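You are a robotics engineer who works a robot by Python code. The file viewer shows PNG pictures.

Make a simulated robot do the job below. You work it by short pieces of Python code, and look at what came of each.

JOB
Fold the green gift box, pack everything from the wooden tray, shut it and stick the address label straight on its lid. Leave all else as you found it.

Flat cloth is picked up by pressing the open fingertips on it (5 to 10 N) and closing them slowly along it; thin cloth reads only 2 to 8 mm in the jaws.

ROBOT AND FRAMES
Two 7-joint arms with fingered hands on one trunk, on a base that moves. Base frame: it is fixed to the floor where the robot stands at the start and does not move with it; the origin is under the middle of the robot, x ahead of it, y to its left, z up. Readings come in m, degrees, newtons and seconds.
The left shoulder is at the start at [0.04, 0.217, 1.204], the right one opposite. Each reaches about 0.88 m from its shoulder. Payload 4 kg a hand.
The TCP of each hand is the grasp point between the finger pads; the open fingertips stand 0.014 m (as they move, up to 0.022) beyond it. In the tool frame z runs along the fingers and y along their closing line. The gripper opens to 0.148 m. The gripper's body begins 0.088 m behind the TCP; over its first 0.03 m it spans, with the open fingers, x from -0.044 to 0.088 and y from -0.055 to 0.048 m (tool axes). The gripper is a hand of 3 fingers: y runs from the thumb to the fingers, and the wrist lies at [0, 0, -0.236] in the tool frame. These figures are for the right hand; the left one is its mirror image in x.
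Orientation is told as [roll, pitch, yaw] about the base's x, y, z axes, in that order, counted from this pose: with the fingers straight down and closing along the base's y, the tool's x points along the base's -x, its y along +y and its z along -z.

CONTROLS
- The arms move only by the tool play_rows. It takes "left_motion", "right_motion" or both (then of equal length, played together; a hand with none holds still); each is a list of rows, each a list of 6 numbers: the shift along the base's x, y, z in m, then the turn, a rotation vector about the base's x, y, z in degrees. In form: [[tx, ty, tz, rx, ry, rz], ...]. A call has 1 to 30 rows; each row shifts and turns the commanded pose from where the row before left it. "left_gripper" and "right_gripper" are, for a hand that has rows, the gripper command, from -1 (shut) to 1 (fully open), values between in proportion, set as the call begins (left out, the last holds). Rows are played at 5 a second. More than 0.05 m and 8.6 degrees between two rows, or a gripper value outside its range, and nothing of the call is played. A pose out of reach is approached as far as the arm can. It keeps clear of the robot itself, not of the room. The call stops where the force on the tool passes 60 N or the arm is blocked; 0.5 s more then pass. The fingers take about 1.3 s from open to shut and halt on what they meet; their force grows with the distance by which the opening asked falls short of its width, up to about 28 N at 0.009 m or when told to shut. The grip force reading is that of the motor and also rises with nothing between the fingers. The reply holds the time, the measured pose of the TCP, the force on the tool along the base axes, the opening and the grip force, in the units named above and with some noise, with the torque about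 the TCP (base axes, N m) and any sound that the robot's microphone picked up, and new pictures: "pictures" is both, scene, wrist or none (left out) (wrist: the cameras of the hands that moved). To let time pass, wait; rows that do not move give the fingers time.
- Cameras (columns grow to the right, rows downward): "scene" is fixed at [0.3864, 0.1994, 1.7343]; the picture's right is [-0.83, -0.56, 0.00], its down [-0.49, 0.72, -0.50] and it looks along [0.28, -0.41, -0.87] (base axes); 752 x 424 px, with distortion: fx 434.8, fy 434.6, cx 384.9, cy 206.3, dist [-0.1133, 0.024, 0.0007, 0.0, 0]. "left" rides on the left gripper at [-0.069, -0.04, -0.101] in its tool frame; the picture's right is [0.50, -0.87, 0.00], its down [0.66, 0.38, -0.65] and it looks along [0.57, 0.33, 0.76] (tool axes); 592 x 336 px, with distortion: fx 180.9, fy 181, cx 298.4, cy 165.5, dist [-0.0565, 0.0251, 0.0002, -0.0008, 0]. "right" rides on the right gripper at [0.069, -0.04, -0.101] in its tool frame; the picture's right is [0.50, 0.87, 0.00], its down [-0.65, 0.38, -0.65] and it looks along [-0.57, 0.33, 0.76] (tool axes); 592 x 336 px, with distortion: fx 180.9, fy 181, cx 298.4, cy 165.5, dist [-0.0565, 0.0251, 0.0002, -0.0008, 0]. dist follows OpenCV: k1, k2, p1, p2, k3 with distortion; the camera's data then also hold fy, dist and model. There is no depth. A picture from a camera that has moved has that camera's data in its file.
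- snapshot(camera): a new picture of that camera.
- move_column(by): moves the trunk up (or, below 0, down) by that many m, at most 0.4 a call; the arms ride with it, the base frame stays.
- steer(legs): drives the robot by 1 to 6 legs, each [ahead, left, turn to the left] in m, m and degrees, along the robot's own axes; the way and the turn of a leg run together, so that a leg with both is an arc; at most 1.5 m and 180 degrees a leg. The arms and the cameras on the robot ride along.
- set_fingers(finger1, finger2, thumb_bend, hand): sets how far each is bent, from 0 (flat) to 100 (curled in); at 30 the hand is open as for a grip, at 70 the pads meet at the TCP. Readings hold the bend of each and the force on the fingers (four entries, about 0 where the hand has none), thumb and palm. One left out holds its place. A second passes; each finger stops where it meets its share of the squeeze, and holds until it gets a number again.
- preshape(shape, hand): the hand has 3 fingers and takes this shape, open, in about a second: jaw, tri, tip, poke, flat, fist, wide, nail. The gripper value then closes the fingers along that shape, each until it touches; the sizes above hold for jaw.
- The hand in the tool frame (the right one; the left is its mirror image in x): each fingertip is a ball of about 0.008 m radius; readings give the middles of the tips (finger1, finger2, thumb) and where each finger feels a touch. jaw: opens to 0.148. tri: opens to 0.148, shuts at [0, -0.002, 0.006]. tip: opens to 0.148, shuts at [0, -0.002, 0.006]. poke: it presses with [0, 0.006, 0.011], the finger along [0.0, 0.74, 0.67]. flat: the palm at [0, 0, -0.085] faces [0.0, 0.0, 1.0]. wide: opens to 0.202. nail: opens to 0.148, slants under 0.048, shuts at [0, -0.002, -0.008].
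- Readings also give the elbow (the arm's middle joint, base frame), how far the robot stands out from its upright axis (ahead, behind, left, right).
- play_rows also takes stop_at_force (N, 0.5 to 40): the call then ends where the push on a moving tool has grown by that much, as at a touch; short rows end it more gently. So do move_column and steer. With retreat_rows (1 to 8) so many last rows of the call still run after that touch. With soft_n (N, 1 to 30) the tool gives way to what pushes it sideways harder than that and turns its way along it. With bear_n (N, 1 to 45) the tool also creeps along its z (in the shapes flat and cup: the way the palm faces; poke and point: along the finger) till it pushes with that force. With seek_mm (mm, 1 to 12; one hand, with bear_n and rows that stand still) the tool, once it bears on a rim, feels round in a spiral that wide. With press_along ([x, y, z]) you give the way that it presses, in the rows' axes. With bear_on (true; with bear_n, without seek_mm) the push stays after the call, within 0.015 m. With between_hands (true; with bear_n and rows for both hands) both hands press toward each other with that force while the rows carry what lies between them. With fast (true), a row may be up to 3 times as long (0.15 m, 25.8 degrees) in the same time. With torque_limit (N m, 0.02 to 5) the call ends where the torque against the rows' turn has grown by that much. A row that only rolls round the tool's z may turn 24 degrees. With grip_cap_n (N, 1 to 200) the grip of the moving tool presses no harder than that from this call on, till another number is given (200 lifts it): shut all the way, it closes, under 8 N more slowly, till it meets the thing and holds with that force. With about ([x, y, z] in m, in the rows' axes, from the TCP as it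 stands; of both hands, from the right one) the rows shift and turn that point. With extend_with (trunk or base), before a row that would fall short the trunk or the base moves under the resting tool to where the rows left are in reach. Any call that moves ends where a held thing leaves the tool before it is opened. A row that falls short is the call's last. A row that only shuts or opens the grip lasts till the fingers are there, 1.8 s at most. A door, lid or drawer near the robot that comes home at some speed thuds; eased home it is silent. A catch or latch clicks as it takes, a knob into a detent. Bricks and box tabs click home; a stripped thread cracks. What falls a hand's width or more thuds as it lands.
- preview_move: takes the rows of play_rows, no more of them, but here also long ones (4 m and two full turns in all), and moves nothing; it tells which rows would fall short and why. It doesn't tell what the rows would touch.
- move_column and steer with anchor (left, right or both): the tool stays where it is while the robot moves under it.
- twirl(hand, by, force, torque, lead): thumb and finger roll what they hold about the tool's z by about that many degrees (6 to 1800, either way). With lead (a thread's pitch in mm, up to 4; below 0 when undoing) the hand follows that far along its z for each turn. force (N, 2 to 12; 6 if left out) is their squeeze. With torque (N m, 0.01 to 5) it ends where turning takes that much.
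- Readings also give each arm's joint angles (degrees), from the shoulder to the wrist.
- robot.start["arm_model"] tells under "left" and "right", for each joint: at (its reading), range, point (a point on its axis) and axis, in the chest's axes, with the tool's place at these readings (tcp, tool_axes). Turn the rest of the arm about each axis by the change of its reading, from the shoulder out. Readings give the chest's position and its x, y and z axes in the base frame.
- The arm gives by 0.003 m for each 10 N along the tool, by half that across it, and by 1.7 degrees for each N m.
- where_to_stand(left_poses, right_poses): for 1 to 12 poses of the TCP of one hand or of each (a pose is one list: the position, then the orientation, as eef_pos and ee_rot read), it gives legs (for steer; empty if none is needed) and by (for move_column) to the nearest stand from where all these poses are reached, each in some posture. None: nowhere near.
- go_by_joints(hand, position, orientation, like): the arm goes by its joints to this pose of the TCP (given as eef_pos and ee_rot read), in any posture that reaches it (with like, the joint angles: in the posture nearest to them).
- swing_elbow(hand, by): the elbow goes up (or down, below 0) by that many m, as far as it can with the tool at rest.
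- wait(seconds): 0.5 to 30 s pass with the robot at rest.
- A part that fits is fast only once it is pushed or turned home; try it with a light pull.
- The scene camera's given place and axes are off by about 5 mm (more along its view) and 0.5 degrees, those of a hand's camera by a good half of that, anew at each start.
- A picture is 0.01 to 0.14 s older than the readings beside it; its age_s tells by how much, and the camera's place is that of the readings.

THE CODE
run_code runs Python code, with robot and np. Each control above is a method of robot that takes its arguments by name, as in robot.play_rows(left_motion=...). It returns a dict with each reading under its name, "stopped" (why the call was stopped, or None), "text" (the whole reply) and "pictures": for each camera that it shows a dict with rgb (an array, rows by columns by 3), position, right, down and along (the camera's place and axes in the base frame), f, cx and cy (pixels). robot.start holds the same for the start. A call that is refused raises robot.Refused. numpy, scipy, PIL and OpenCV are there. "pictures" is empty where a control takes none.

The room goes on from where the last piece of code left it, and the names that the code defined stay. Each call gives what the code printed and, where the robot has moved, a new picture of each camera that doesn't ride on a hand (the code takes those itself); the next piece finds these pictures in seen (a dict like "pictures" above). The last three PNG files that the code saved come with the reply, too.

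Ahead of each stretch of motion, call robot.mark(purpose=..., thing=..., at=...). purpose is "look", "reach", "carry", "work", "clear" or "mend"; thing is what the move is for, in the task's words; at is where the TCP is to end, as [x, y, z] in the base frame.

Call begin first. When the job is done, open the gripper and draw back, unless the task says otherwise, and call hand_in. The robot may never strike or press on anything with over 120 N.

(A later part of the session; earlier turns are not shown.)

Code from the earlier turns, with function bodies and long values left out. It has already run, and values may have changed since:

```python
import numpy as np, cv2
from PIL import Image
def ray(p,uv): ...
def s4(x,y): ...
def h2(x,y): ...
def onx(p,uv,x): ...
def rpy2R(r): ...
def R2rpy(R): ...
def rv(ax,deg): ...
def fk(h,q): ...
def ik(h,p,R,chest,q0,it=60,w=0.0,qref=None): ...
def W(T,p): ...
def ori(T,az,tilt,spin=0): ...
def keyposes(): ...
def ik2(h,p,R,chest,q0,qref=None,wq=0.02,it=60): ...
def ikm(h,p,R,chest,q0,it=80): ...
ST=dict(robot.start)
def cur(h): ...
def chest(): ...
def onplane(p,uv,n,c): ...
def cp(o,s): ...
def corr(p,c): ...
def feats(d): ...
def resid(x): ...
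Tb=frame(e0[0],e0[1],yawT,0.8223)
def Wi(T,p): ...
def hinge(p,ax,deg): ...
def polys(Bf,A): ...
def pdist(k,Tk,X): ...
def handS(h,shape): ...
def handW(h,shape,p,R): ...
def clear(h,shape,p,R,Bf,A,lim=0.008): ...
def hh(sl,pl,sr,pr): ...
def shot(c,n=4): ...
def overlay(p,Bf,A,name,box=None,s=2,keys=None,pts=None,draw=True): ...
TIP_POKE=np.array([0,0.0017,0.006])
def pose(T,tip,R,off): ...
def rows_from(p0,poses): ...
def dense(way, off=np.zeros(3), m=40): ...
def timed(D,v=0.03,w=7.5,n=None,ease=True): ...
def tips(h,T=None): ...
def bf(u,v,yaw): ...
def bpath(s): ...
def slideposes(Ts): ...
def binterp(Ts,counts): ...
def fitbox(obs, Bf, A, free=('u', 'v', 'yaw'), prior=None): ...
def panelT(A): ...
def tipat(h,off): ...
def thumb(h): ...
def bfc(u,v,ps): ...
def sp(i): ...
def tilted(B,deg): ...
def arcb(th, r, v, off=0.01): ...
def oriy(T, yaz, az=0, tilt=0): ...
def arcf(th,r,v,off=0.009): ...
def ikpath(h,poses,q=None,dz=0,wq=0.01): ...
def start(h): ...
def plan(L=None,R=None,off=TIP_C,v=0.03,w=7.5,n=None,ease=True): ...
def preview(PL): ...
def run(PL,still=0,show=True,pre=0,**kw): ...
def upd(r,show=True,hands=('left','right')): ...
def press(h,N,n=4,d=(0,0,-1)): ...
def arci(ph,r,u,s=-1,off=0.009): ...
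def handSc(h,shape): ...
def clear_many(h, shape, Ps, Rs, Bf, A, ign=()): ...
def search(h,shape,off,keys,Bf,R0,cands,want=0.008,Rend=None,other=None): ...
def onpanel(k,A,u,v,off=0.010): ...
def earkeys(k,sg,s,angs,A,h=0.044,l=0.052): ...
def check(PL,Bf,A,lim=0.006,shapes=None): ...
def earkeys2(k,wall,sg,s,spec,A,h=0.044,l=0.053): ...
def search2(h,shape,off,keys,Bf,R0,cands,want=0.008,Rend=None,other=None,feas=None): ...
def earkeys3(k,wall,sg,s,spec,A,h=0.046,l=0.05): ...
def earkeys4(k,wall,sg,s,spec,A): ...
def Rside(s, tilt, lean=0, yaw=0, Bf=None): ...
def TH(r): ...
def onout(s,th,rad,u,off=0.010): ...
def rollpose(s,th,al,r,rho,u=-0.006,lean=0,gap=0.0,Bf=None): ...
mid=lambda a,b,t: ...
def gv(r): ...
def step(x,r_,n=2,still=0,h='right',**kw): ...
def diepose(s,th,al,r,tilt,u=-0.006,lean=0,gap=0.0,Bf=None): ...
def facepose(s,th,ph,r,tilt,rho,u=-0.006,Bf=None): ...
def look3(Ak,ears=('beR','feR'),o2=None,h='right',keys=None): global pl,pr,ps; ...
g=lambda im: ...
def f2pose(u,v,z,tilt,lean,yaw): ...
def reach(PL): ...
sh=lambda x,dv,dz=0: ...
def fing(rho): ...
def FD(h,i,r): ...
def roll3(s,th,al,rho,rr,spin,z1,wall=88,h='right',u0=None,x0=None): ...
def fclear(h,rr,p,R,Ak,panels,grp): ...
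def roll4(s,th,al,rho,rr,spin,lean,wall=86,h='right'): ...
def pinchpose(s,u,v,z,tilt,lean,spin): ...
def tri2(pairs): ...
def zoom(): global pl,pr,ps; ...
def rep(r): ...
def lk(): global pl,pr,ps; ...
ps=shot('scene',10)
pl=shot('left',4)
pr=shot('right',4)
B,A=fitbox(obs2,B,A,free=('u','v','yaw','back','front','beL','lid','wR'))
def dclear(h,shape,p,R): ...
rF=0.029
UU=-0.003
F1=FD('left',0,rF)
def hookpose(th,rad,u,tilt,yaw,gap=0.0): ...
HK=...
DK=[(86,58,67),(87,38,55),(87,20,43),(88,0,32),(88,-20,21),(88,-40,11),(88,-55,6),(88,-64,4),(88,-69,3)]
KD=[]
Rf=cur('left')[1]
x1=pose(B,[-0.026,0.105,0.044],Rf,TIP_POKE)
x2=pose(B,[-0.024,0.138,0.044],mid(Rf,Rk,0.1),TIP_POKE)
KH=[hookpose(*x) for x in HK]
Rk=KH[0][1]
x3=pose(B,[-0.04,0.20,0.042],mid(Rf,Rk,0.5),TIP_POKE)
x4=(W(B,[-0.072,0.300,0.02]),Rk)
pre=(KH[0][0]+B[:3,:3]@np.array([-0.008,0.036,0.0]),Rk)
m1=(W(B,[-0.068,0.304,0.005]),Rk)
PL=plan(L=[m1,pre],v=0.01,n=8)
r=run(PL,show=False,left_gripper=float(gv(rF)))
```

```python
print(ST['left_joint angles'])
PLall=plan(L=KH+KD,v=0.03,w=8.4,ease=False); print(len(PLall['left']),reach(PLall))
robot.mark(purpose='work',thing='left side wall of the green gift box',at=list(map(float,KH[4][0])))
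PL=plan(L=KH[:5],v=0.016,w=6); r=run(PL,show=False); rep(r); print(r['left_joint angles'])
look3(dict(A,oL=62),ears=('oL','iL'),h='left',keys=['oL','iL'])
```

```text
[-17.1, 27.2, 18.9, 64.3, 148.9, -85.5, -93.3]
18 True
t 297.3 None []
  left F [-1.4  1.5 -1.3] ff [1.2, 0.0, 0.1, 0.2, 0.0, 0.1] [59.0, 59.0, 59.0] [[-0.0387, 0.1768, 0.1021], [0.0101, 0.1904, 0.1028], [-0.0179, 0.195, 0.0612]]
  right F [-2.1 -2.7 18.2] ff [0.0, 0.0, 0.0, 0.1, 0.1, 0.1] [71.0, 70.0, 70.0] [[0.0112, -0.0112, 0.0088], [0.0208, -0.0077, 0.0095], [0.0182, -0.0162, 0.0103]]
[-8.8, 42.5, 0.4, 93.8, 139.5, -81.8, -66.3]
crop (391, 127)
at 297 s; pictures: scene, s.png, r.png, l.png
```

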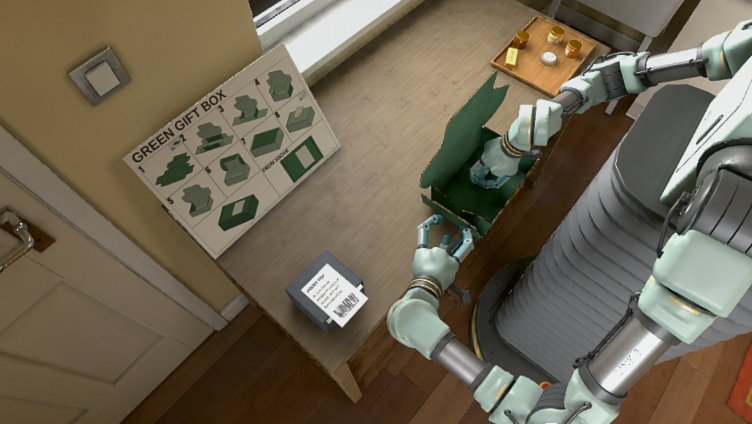

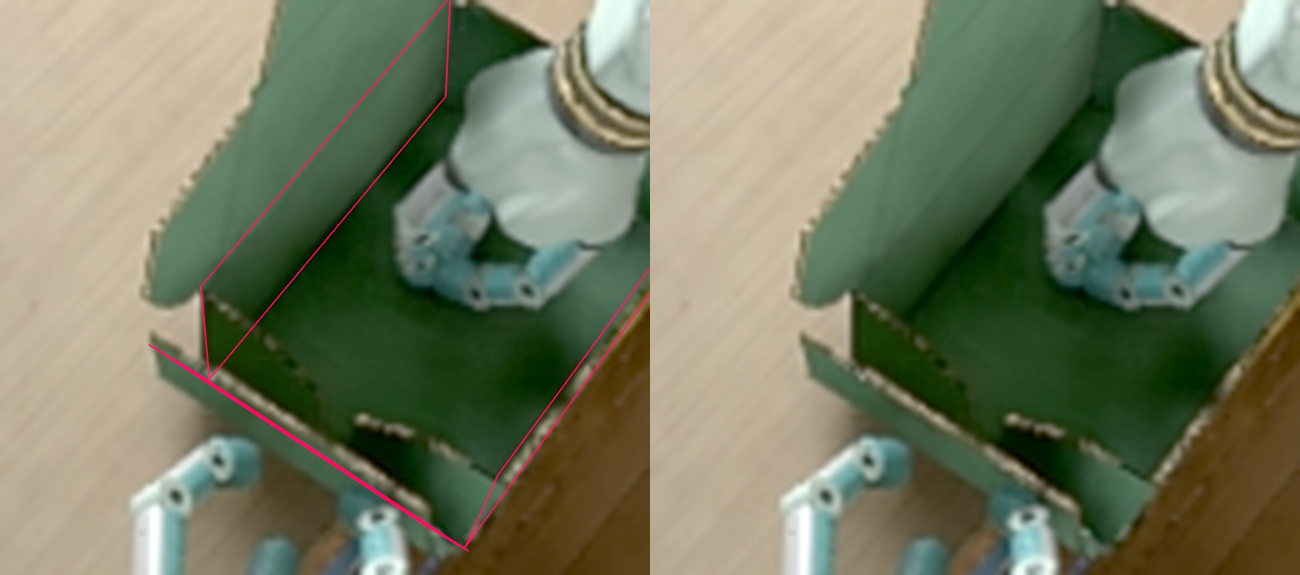

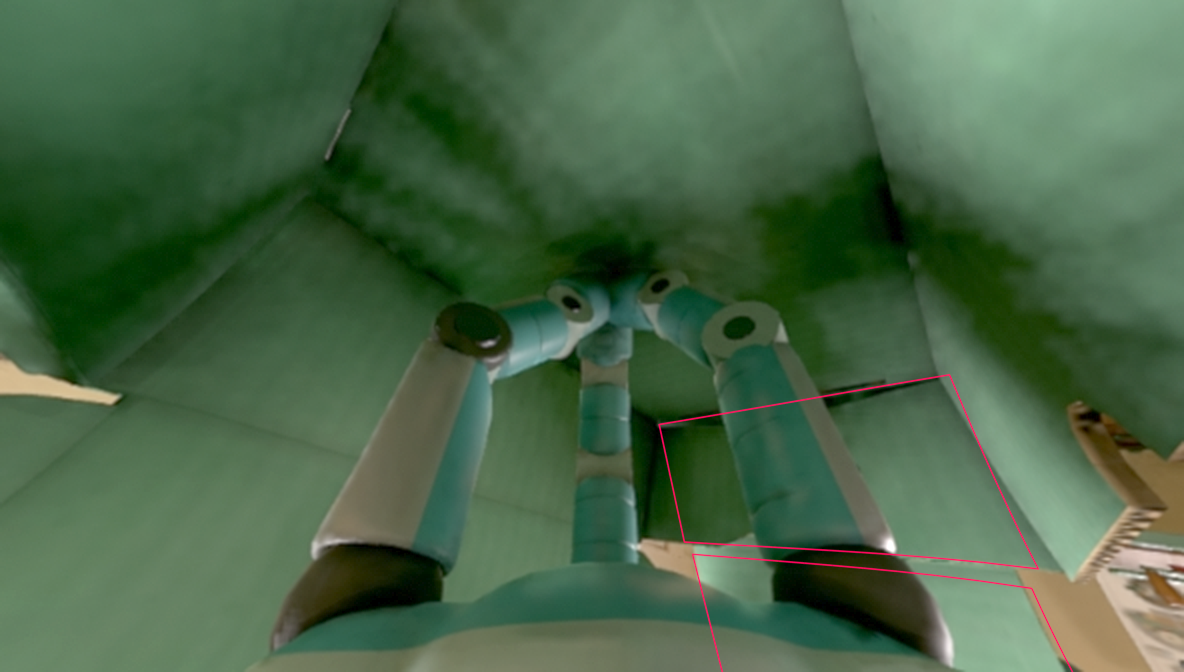

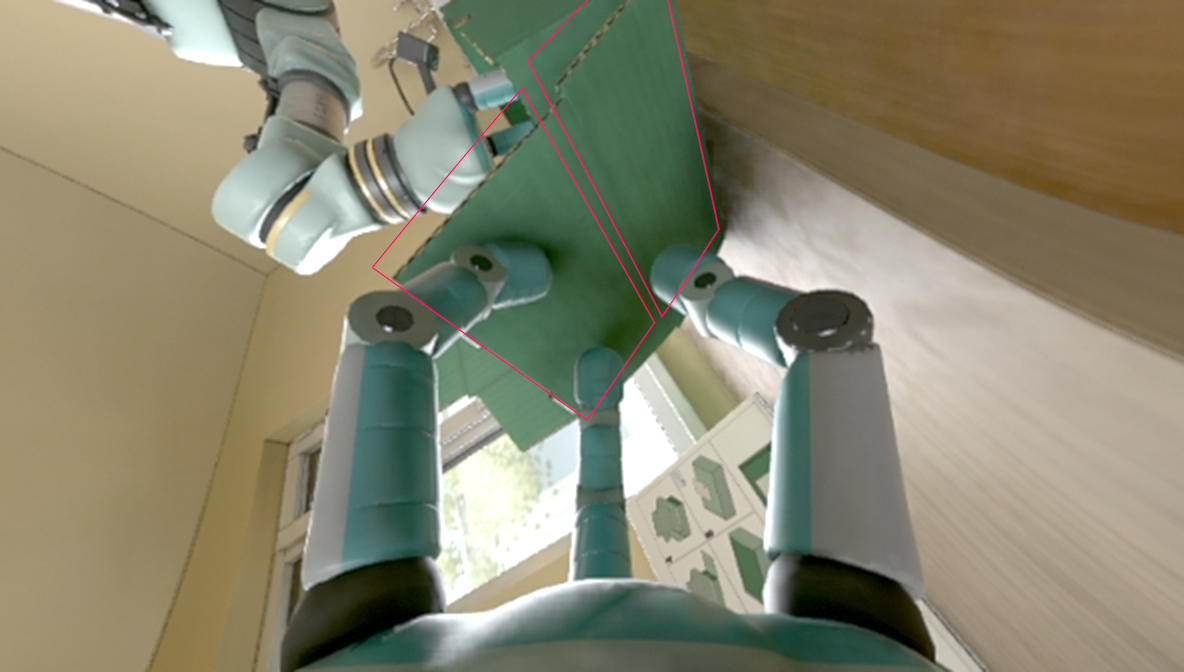

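```python
robot.mark(purpose='work',thing='left side wall of the green gift box',at=list(map(float,KD[2][0])))
PL=plan(L=[KH[5]]+KD[:3],v=0.012,w=6); r=run(PL,show=False); rep(r); print(r['left_joint angles'])
look3(dict(A,oL=87,iL=73,beL=89,feL=89),ears=('oL','iL'),h='left',keys=['oL','iL','beL','feL'])
```

```text
t 300.3 None []
  left F [-1.6  2.5  3.3] ff [4.1, 0.0, 0.0, 0.0, 0.0, 0.1] [58.0, 59.0, 59.0] [[-0.0301, 0.0897, 0.0984], [0.0216, 0.0896, 0.1008], [-0.0016, 0.1209, 0.0688]]
  right F [-1.8 -1.8 19.1] ff [0.1, 0.0, 0.0, 0.0, 0.0, 0.0] [71.0, 70.0, 70.0] [[0.0113, -0.0112, 0.0088], [0.0209, -0.0077, 0.0095], [0.0183, -0.0162, 0.0103]]
[13.4, 45.2, -24.3, 113.3, 106.4, -87.1, -32.1]
crop (391, 127)
at 300 s; pictures: scene, s.png, r.png, l.png
```

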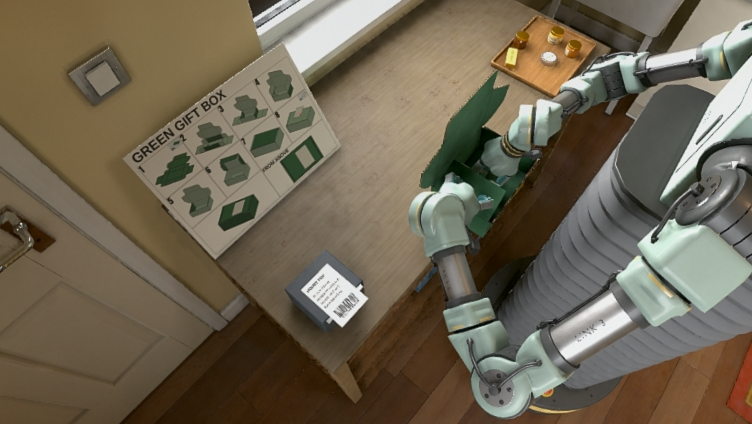

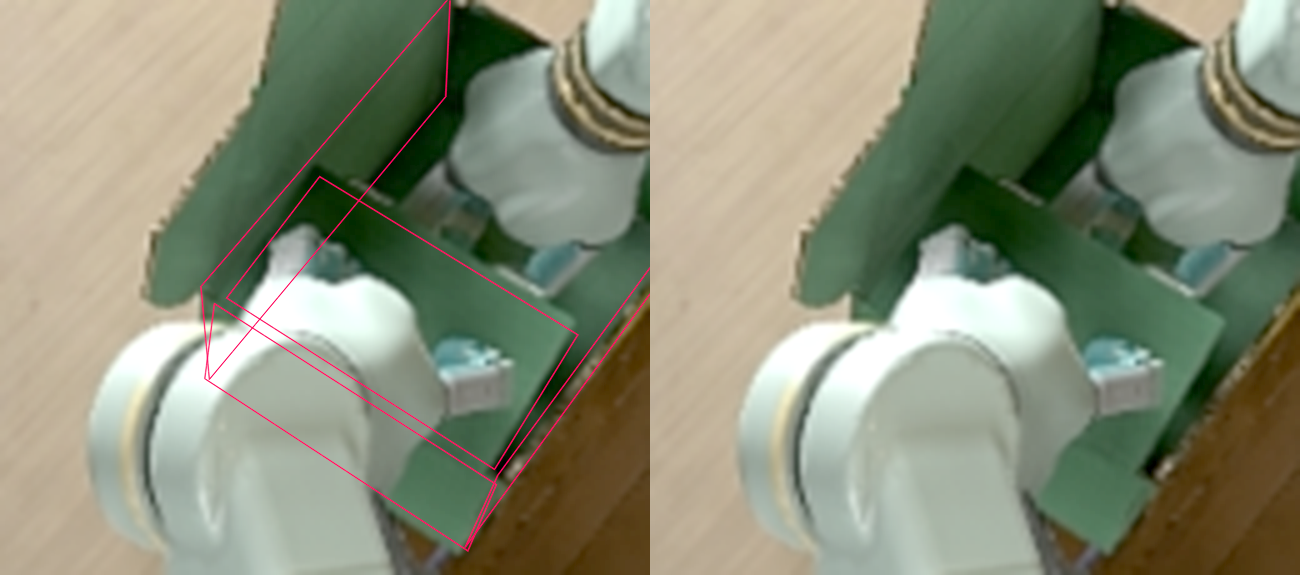

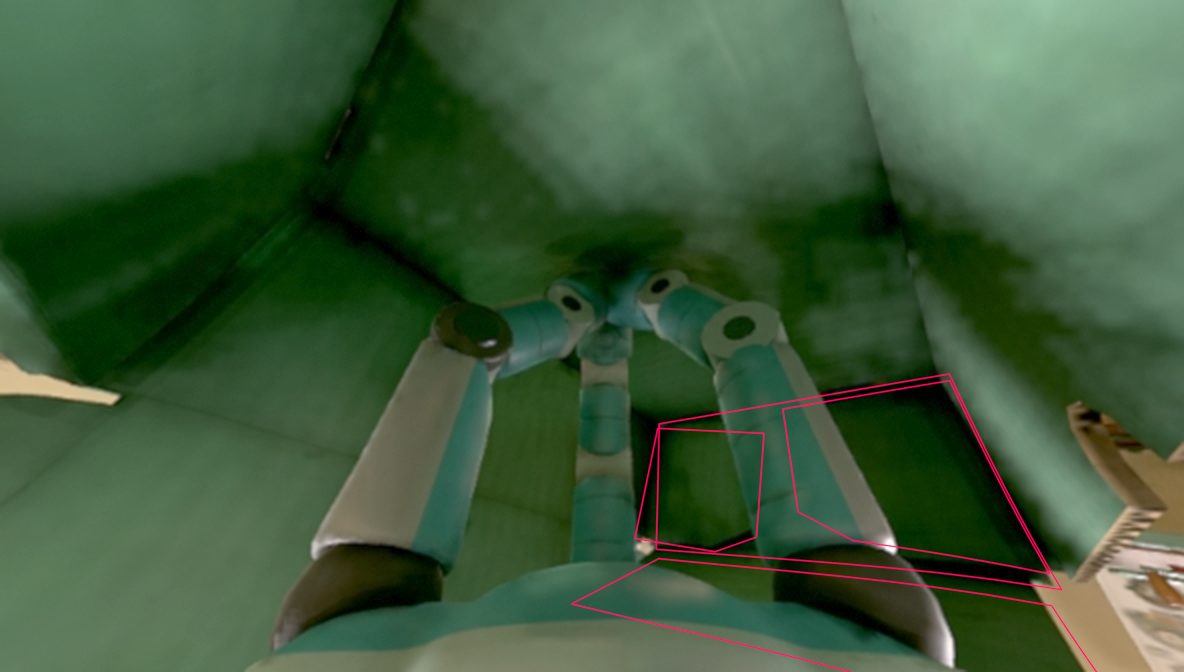

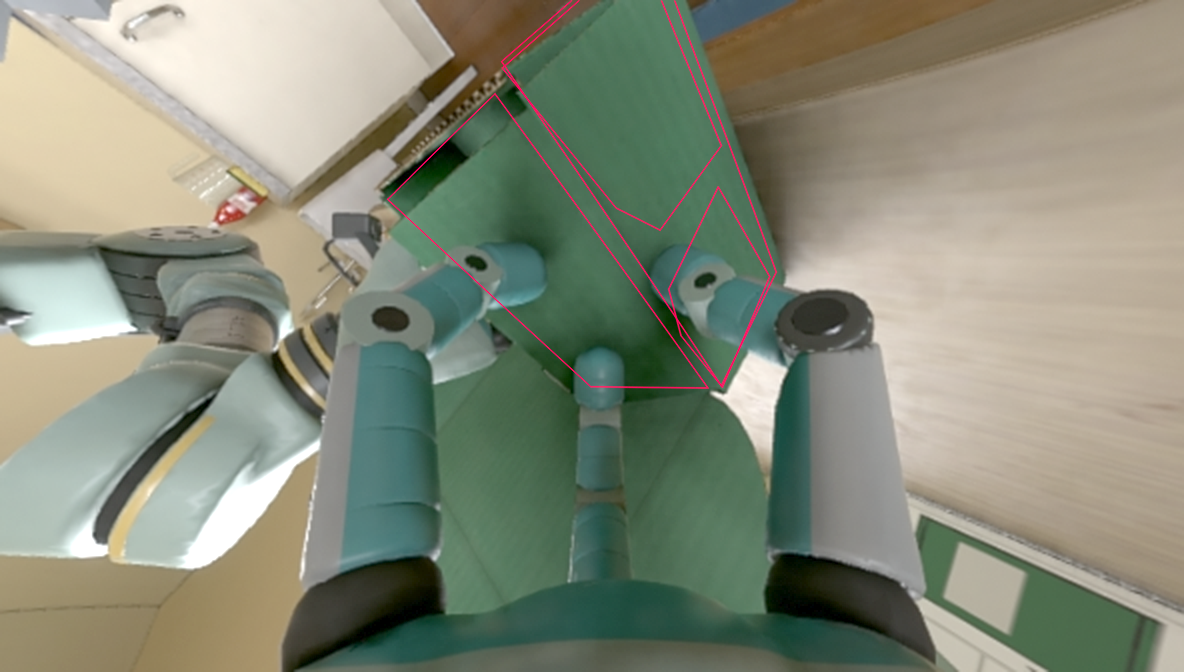

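```python
robot.mark(purpose='work',thing='left inner wall of the green gift box',at=list(map(float,KD[-1][0])))
PL=plan(L=KD[3:5],v=0.008,w=4.5); r=run(PL,show=False); rep(r); print(r['left_joint angles'])
look3(dict(A,oL=88,iL=112,beL=89,feL=89),ears=('oL','iL'),h='left',keys=['oL','iL'])
```

```text
t 302.3 None []
  left F [-2.   0.3  3.3] ff [3.2, 0.0, 0.0, 0.0, 0.8, 0.0] [59.0, 59.0, 58.0] [[-0.0283, 0.08, 0.0783], [0.0224, 0.0789, 0.0821], [-0.0018, 0.1215, 0.0652]]
  right F [-2.2 -3.1 18.2] ff [0.0, 0.0, 0.1, 0.0, 0.0, 0.0] [71.0, 70.0, 70.0] [[0.0114, -0.0112, 0.0088], [0.0209, -0.0076, 0.0095], [0.0183, -0.0162, 0.0103]]
[27.4, 42.9, -42.2, 121.0, 93.4, -104.3, -1.7]
crop (391, 127)
at 302 s; pictures: scene, s.png, r.png, l.png
```

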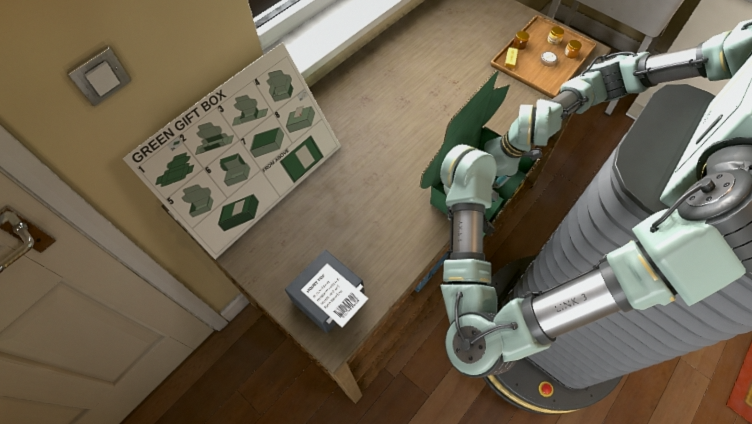

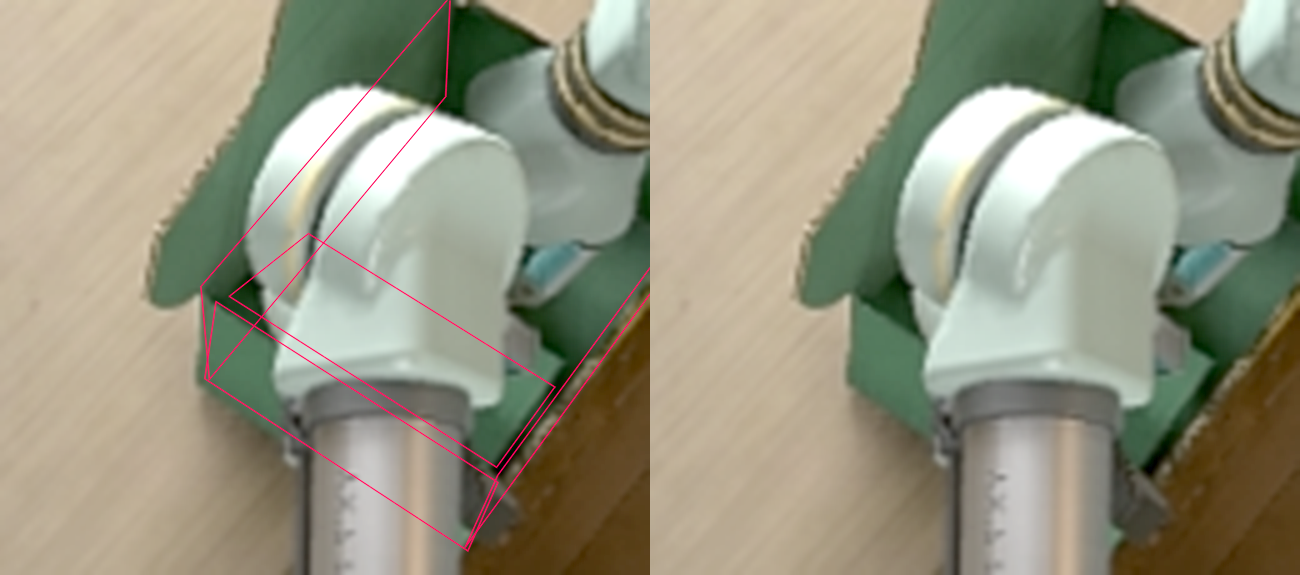

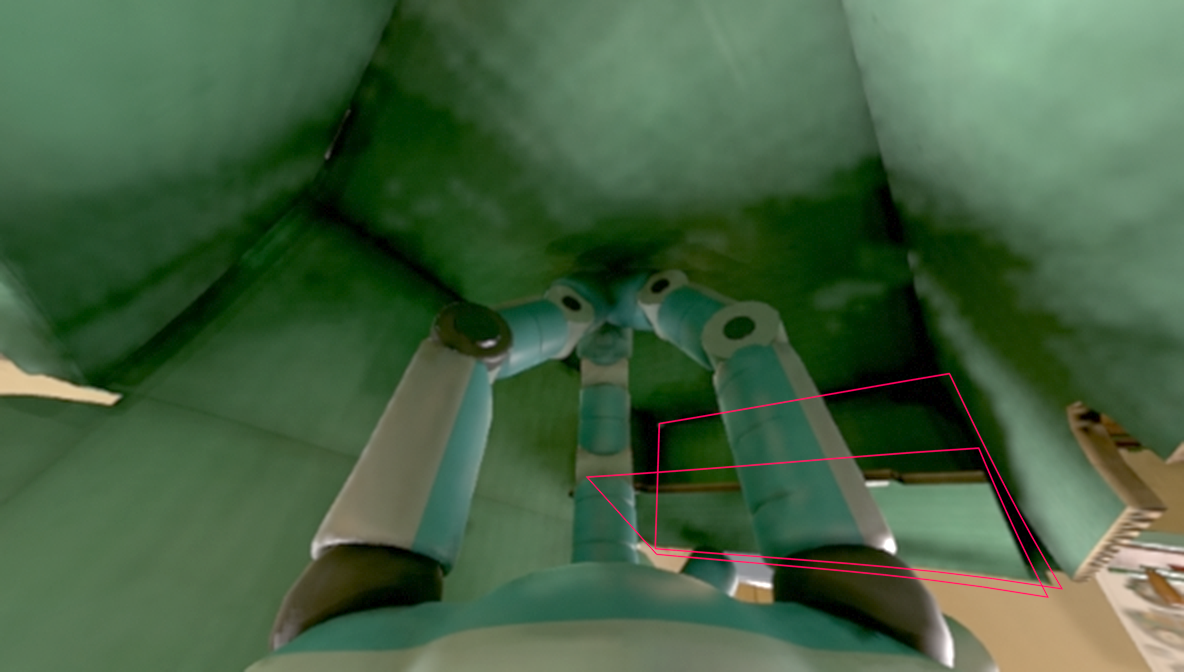

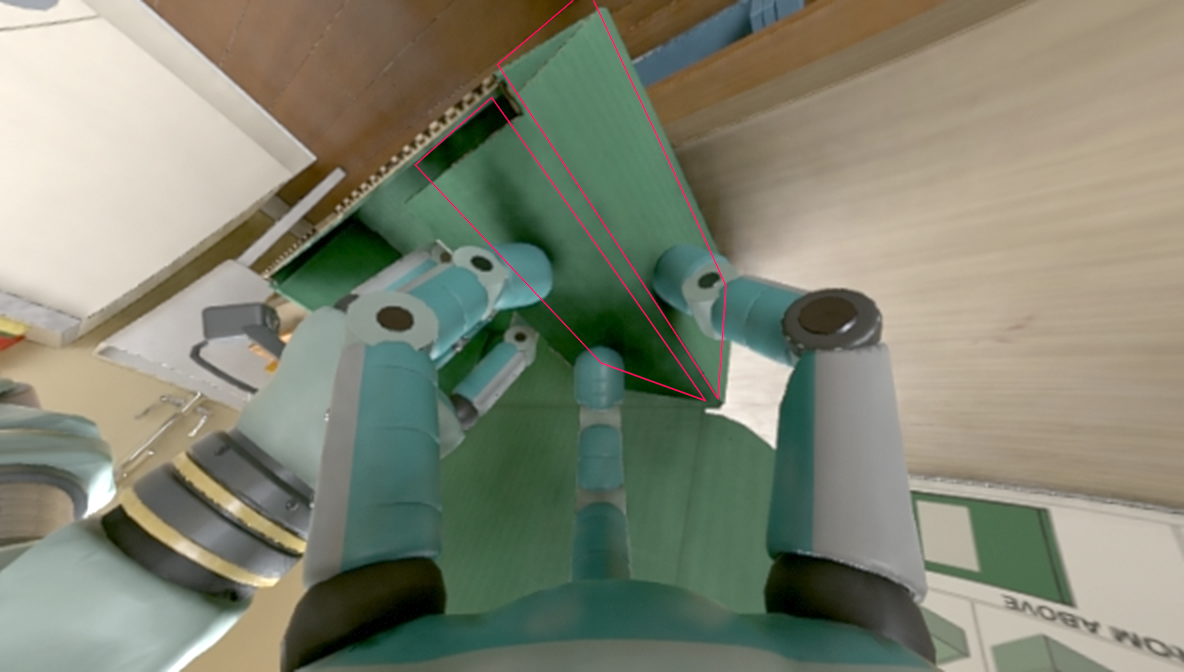

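```python
obs=[(pl,h2(606,8),'oL',(-0.075,0.1107)),(pl,h2(690,185),'oL',(-0.075,0.1112),(0.075,0.1112)),(pl,h2(519,92),'oL',(-0.075,0.1848)),(pl,h2(724,403),'oL',(0.075,0.1848)),(pl,h2(406,203),'iL',(-0.068,0.264)),
     (pr,h2(987,478),'iL',(-0.068,0.264)),(pr,h2(572,493),'iL',(0.068,0.264)),(pr,h2(1036,579),'iL',(-0.071,0.1917)),(pr,h2(1082,581),'front',(-0.147,0.1087)),(pl,h2(502,72),'front',(-0.147,0.1087)),(pr,h2(120,402),'back',(0.147,-0.103)),(pr,h2(338,135),'base',(0.039,-0.1045))]
B2,A2=fitbox(obs,B,dict(A,oL=88,iL=105,beL=89,feL=89),free=('u','v','yaw','oL','iL','front','back'))
print(Wi(Tb,B[:3,3]),tips('left',B2))
```

```text
{'u': (0.0249, 0.0004), 'v': (0.107, 0.0004), 'yaw': (1.7, 0.2), 'oL': (89.1, 0.5), 'iL': (102.7, 0.7), 'front': (83.9, 0.6), 'back': (85.1, 6.2)} res [ 2.9  1.4 -3.3  2.2  0.1  1.  -2.3  4.7 -0.5 -2.6 -2.8 -0.9 -1.6 -6.
 -3.1 -2.5 -3.2  3.2 -0.3  1.   1.9 -1.8  1.6]
[0.02127166 0.10535981 0.        ] [[-0.0329  0.0781  0.0783]
 [ 0.0178  0.0776  0.0821]
 [-0.0068  0.12    0.0652]]
at 302 s; pictures: none, as the robot has not moved
```

```python
B=B2; A.update(oL=89,iL=103,beL=89,feL=89,front=85)
DK=[(89,-28,16),(89,-42,11),(88.5,-55,8),(88,-63,7),(88,-67,7)]; KD=[]
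for th,al,t in DK:
    P_,Ak,inf=diepose(1,th,al,rF,t,-0.004,2); KD.append(P_); print(th,al,t,inf,[x for x in clear('left',rF,*P_,B,dict(A,**Ak),0.012) if x[1] not in('oL','iL','sL','beL','feL')],hh(rF,P_,0.008,cur('right')))
PL=plan(L=KD[:4],v=0.006,w=4); print(len(PL['left']),reach(PL)); r=run(PL,show=False); rep(r); print(r['left_joint angles'])
look3(dict(A,oL=88,iL=155),ears=('oL','iL'),h='left',keys=['oL','iL'])
```

```text
89 -28 16 (np.float64(0.0624), np.float64(0.0259)) [] (57, 'f2tip', 'f21')
89 -42 11 (np.float64(0.0568), np.float64(0.0292)) [] (53, 'wrist', 'wrist')
88.5 -55 8 (np.float64(0.0466), np.float64(0.0364)) [] (38, 'wrist', 'wrist')
88 -63 7 (np.float64(0.0348), np.float64(0.0459)) [] (31, 'wrist', 'wrist')
88 -67 7 (np.float64(0.0258), np.float64(0.0533)) [] (29, 'wrist', 'wrist')
8 True
t 304.4 None []
  left F [ 0.8 -1.8  1.5] ff [2.2, 0.1, 0.0, 0.1, 0.0, 0.1] [59.0, 59.0, 59.0] [[-0.0278, 0.0786, 0.0373], [0.0213, 0.0778, 0.0391], [-0.0038, 0.1215, 0.033]]
  right F [-1.6 -2.3 19.3] ff [0.0, 0.0, 0.0, 0.0, 0.0, 0.1] [71.0, 70.0, 70.0] [[0.0078, -0.0125, 0.0088], [0.0172, -0.0089, 0.0094], [0.0148, -0.0175, 0.0103]]
[33.2, 36.8, -53.9, 116.0, 89.9, -117.5, 10.6]
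crop (389, 126)
at 304 s; pictures: scene, s.png, r.png, l.png
```

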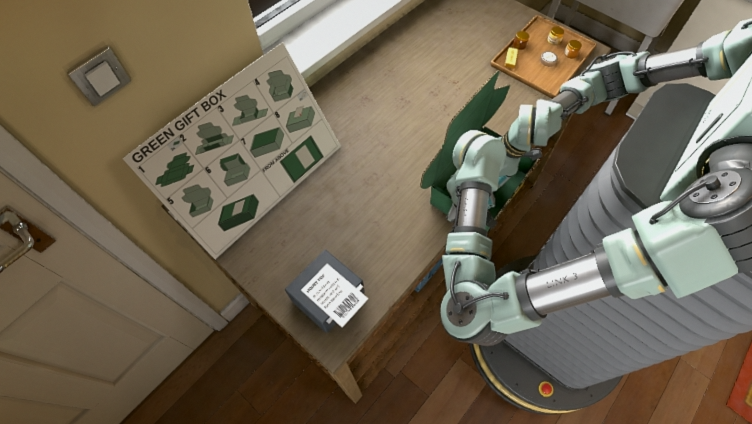

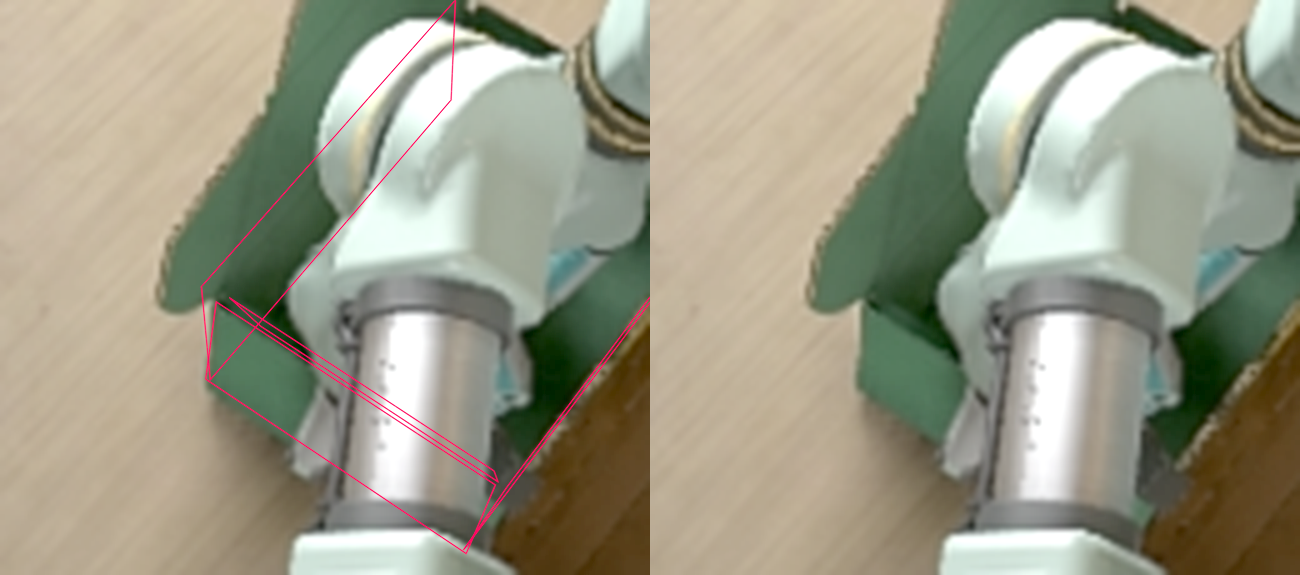

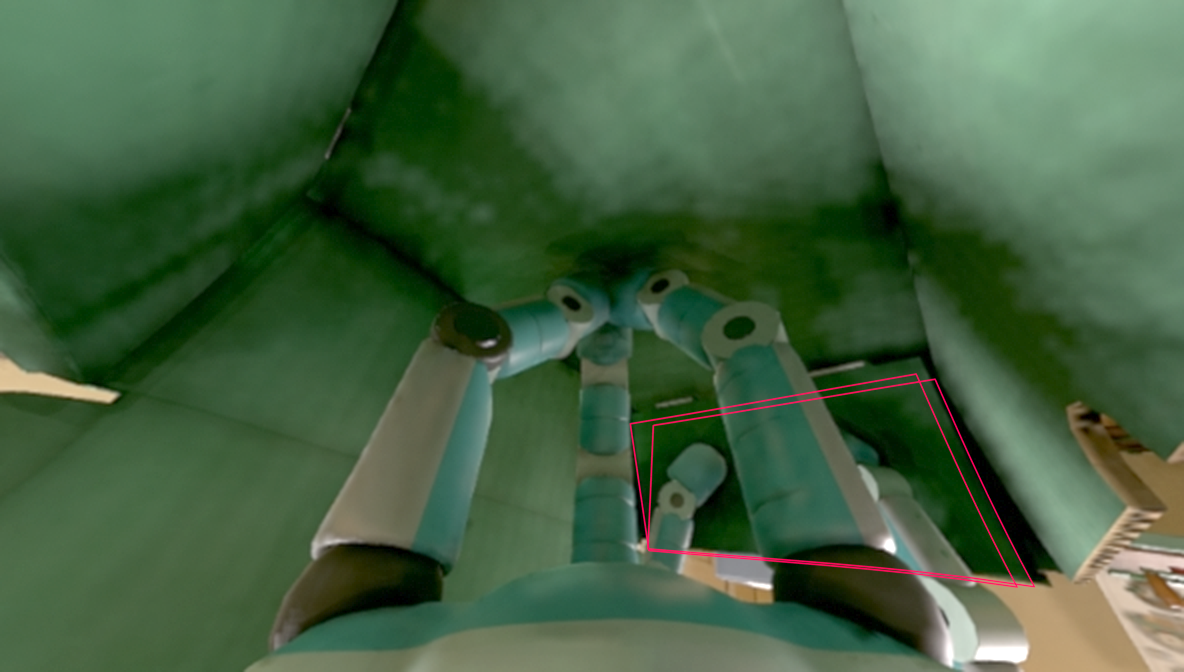

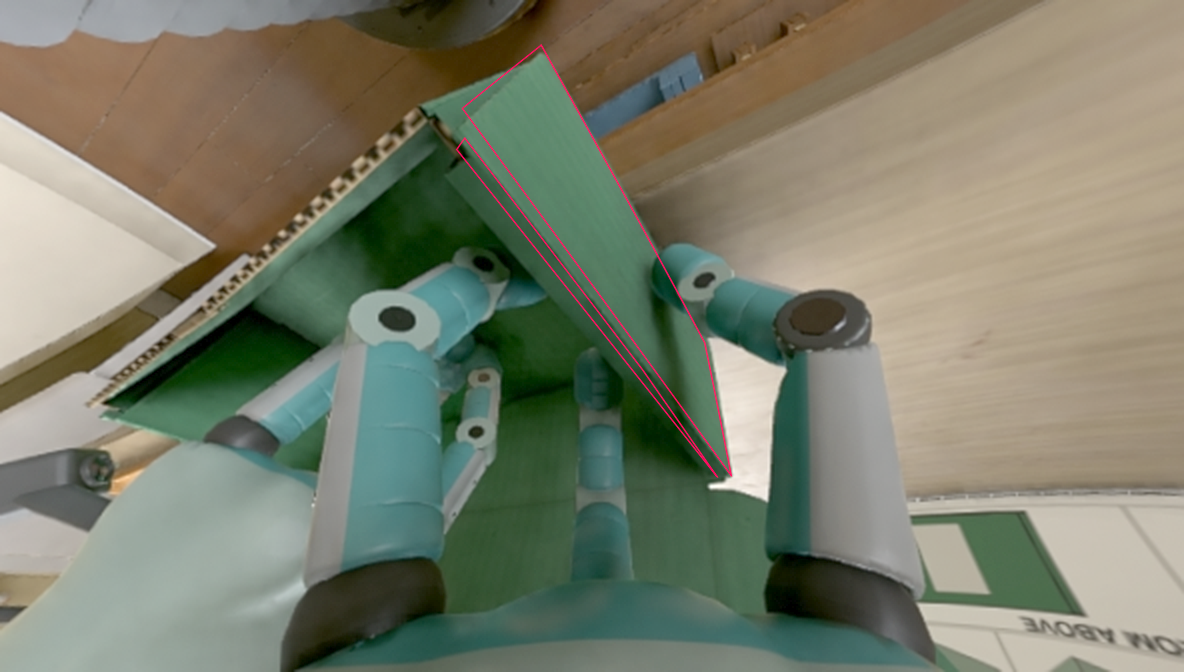

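```python
pr=shot('right',8); pl=shot('left',6)
Image.fromarray(g(overlay(pr,B,A,None,box=(300,165,480,230),s=7,draw=False))).save('r.png')
Image.fromarray(g(overlay(pl,B,A,None,box=(190,15,290,115),s=9,draw=False))).save('l.png')
def onu(p,uv,u,T=None):
    T=B if T is None else T; o=Wi(T,p['position']); d=T[:3,:3].T@ray(p,uv); return o+d*(u-o[0])/d[0]
def onzB(p,uv,z,T=None):
    T=B if T is None else T; o=Wi(T,p['position']); d=T[:3,:3].T@ray(p,uv); return o+d*(z-o[2])/d[2]
print(Wi(B,pr['position']).round(3),Wi(B,pl['position']).round(3))
print('tab on floor?',onzB(pr,h2(863,362),0).round(4),onzB(pr,h2(656,403),0).round(4),onzB(pr,h2(692,397),0).round(4),'corner',onzB(pr,h2(920,358),0.004).round(4))
print('H1',onu(pl,h2(456,133),-0.075).round(4),'H2',onu(pl,h2(445,172),-0.071).round(4))
```

```text
[-0.061 -0.087  0.092] [-0.075  0.144  0.135]
tab on floor? [-0.0527  0.0802  0.    ] [0.0526 0.079  0.    ] [0.0296 0.0804 0.    ] corner [-0.0713  0.0788  0.004 ]
H1 [-0.075   0.1409  0.1305] H2 [-0.071   0.1149  0.0926]
at 304 s; pictures: r.png, l.png
```

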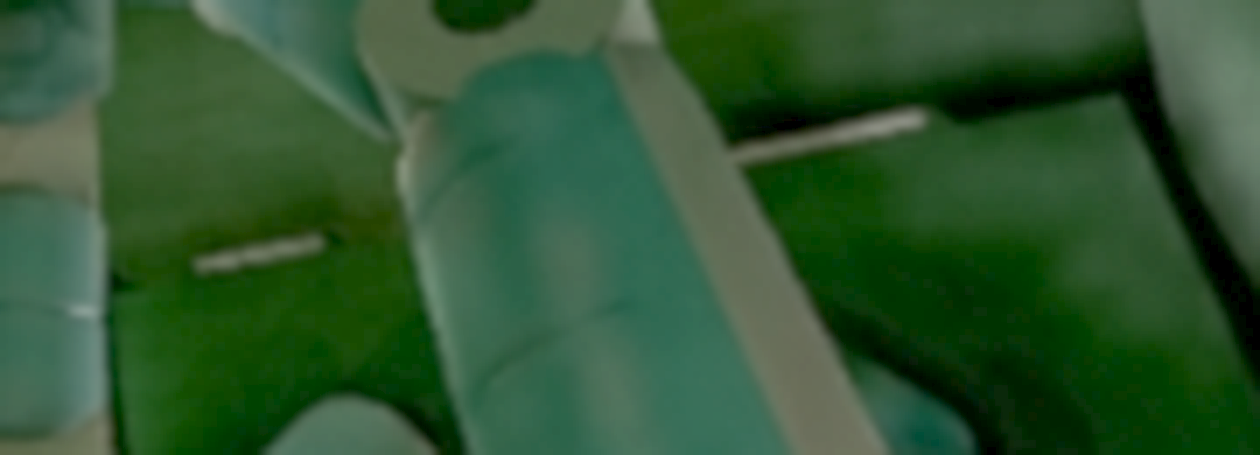

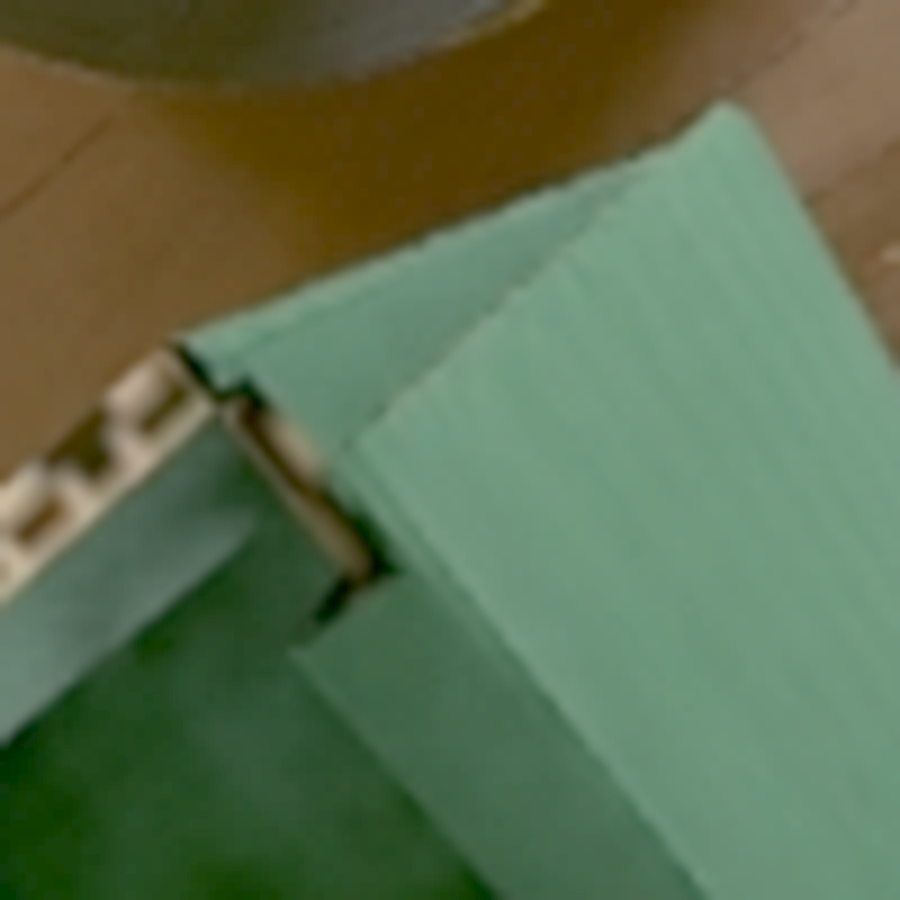

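```python
r2_=0.0345; Rq=Rside(1,3,2)
q1=pose(B,[-0.003,0.1210,0.0175],Rq,TH(r2_)); print(clear('left',r2_,*q1,B,dict(A,oL=89,iL=157),0.01),hh(r2_,q1,0.008,cur('right')))
PL=plan(L=[q1],v=0.005,n=4); r=run(PL,show=False,left_gripper=float(gv(r2_))); rep(r)
r=upd(robot.play_rows(left_motion=[[0]*6]*9,left_gripper=-1,bear_n=1.5,press_along=(-B[:3,1]).tolist()),show=False); rep(r); print(r['left_finger_gap'],r['left_grasp_force'])
def lk2():
    global ps,pl,pr
    ps=shot('scene',8); pr=shot('right',6); pl=shot('left',4)
    Image.fromarray(g(overlay(pr,B,A,None,box=(280,140,560,320),s=4.5,keys=['base']))).save('r.png')
    Image.fromarray(g(overlay(pl,B,A,None,s=2,keys=['oL']))).save('l.png')
lk2()
```

```text
[(1, 'iL', 'f1tip'), (1, 'oL', 'thtip'), (2, 'iL', 'f2tip'), (2, 'oL', 'th3'), (3, 'feL', 'thtip'), (4, 'feL', 'th3'), (4, 'iL', 'f13'), (4, 'iL', 'f23'), (6, 'beL', 'thtip'), (6, 'oL', 'th2'), (7, 'beL', 'th3'), (8, 'feL', 'th2')] (5, 'wrist', 'wrist')
t 306.1 None []
  left F [-0.7 -1.1 -0.1] ff [1.5, 0.0, 0.1, 0.1, 0.0, 0.0] [55.0, 56.0, 55.0] [[-0.0339, 0.0673, 0.0195], [0.0265, 0.0683, 0.021], [-0.0034, 0.12, 0.0189]]
  right F [-0.9 -2.6 20.1] ff [0.0, 0.0, 0.0, 0.1, 0.0, 0.0] [71.0, 70.0, 70.0] [[0.0078, -0.0125, 0.0088], [0.0172, -0.0089, 0.0094], [0.0148, -0.0175, 0.0103]]
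t 308.2 None []
  left F [0.8 2.7 0.9] ff [0.0, 0.1, 0.0, 0.0, 20.5, 0.0] [73.0, 73.0, 60.0] [[-0.0069, 0.0869, 0.0262], [0.0023, 0.0876, 0.0256], [-0.0028, 0.1166, 0.0173]]
  right F [-1.4 -2.8 19.6] ff [0.0, 0.0, 0.1, 0.0, 0.0, 0.0] [71.0, 70.0, 70.0] [[0.0078, -0.0125, 0.0088], [0.0172, -0.0089, 0.0094], [0.0148, -0.0175, 0.0103]]
0.0335 28.2
at 309 s; pictures: scene, r.png, l.png
```

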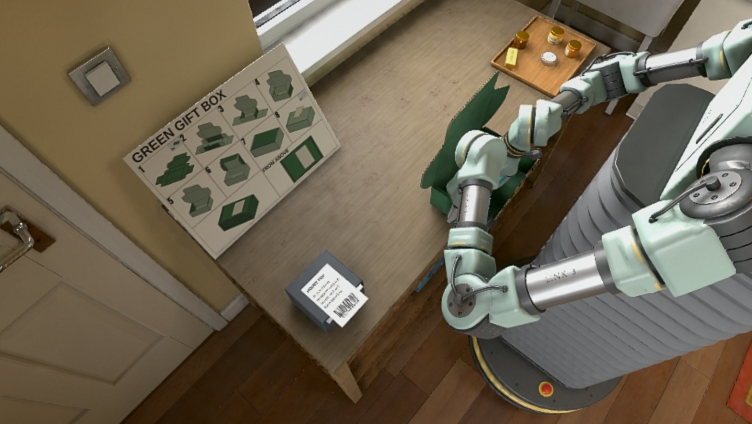

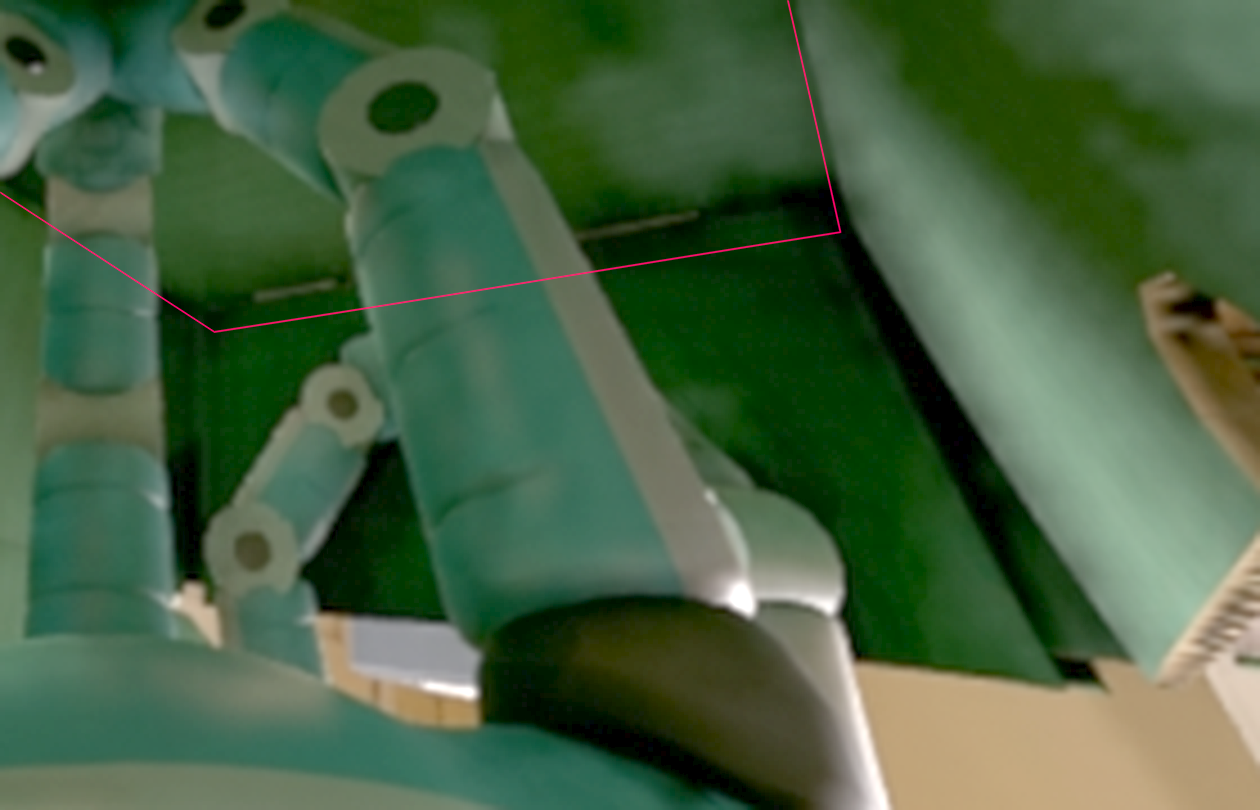

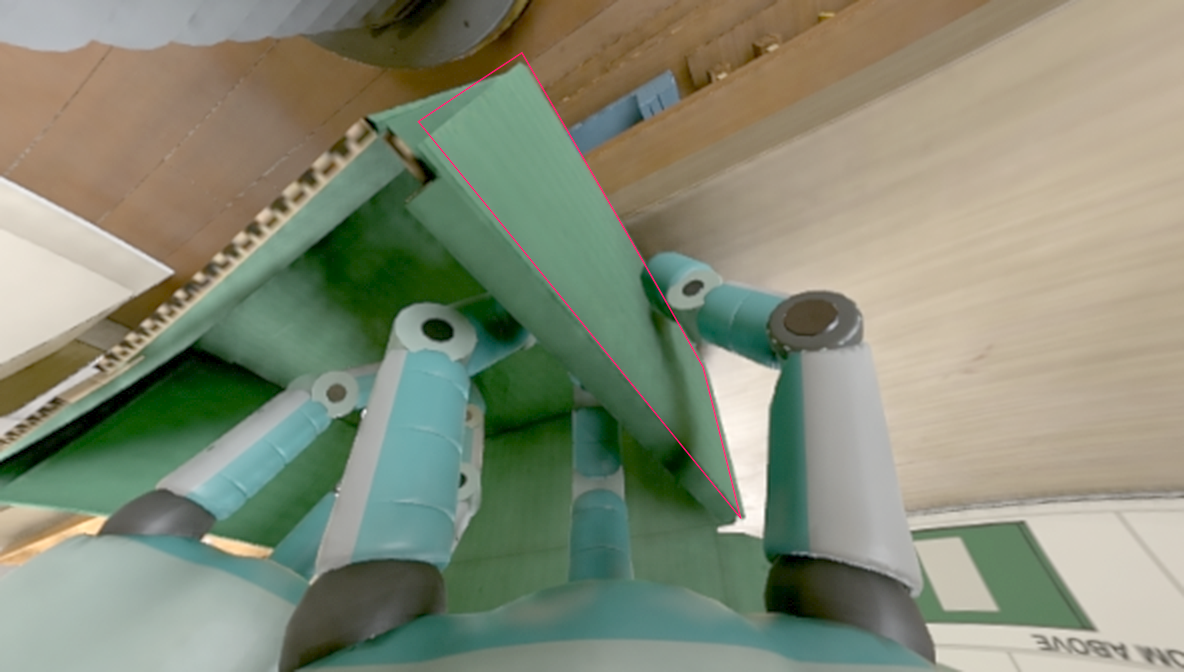

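```python
c45=cp((280,140),4.5); print('tabs',onzB(pr,c45(697,215),0.001).round(4),onzB(pr,c45(255,297),0.001).round(4))
r=upd(robot.play_rows(left_motion=[[0,0,0.001,0,0,0]]*6+[[0]*6]*2,left_gripper=-1,bear_n=1.5,press_along=(-B[:3,1]).tolist()),show=False); rep(r); print(r['left_finger_gap'],r['left_grasp_force'])
lk2()
```

```text
tabs [-0.053   0.0909  0.001 ] [0.0483 0.0914 0.001 ]
t 310.5 None []
  left F [ 2.3  3.4 -9.7] ff [0.0, 0.1, 0.0, 0.0, 20.4, 0.0] [73.0, 73.0, 63.0] [[-0.0075, 0.0962, 0.0279], [0.0029, 0.0964, 0.0287], [-0.0031, 0.1167, 0.022]]
  right F [-2.5 -4.6 21.1] ff [0.0, 0.1, 0.0, 0.1, 0.0, 0.0] [71.0, 70.0, 70.0] [[0.0078, -0.0127, 0.0091], [0.0173, -0.0091, 0.0097], [0.0148, -0.0177, 0.0106]]
0.0226 27.9
at 311 s; pictures: scene, r.png, l.png
```

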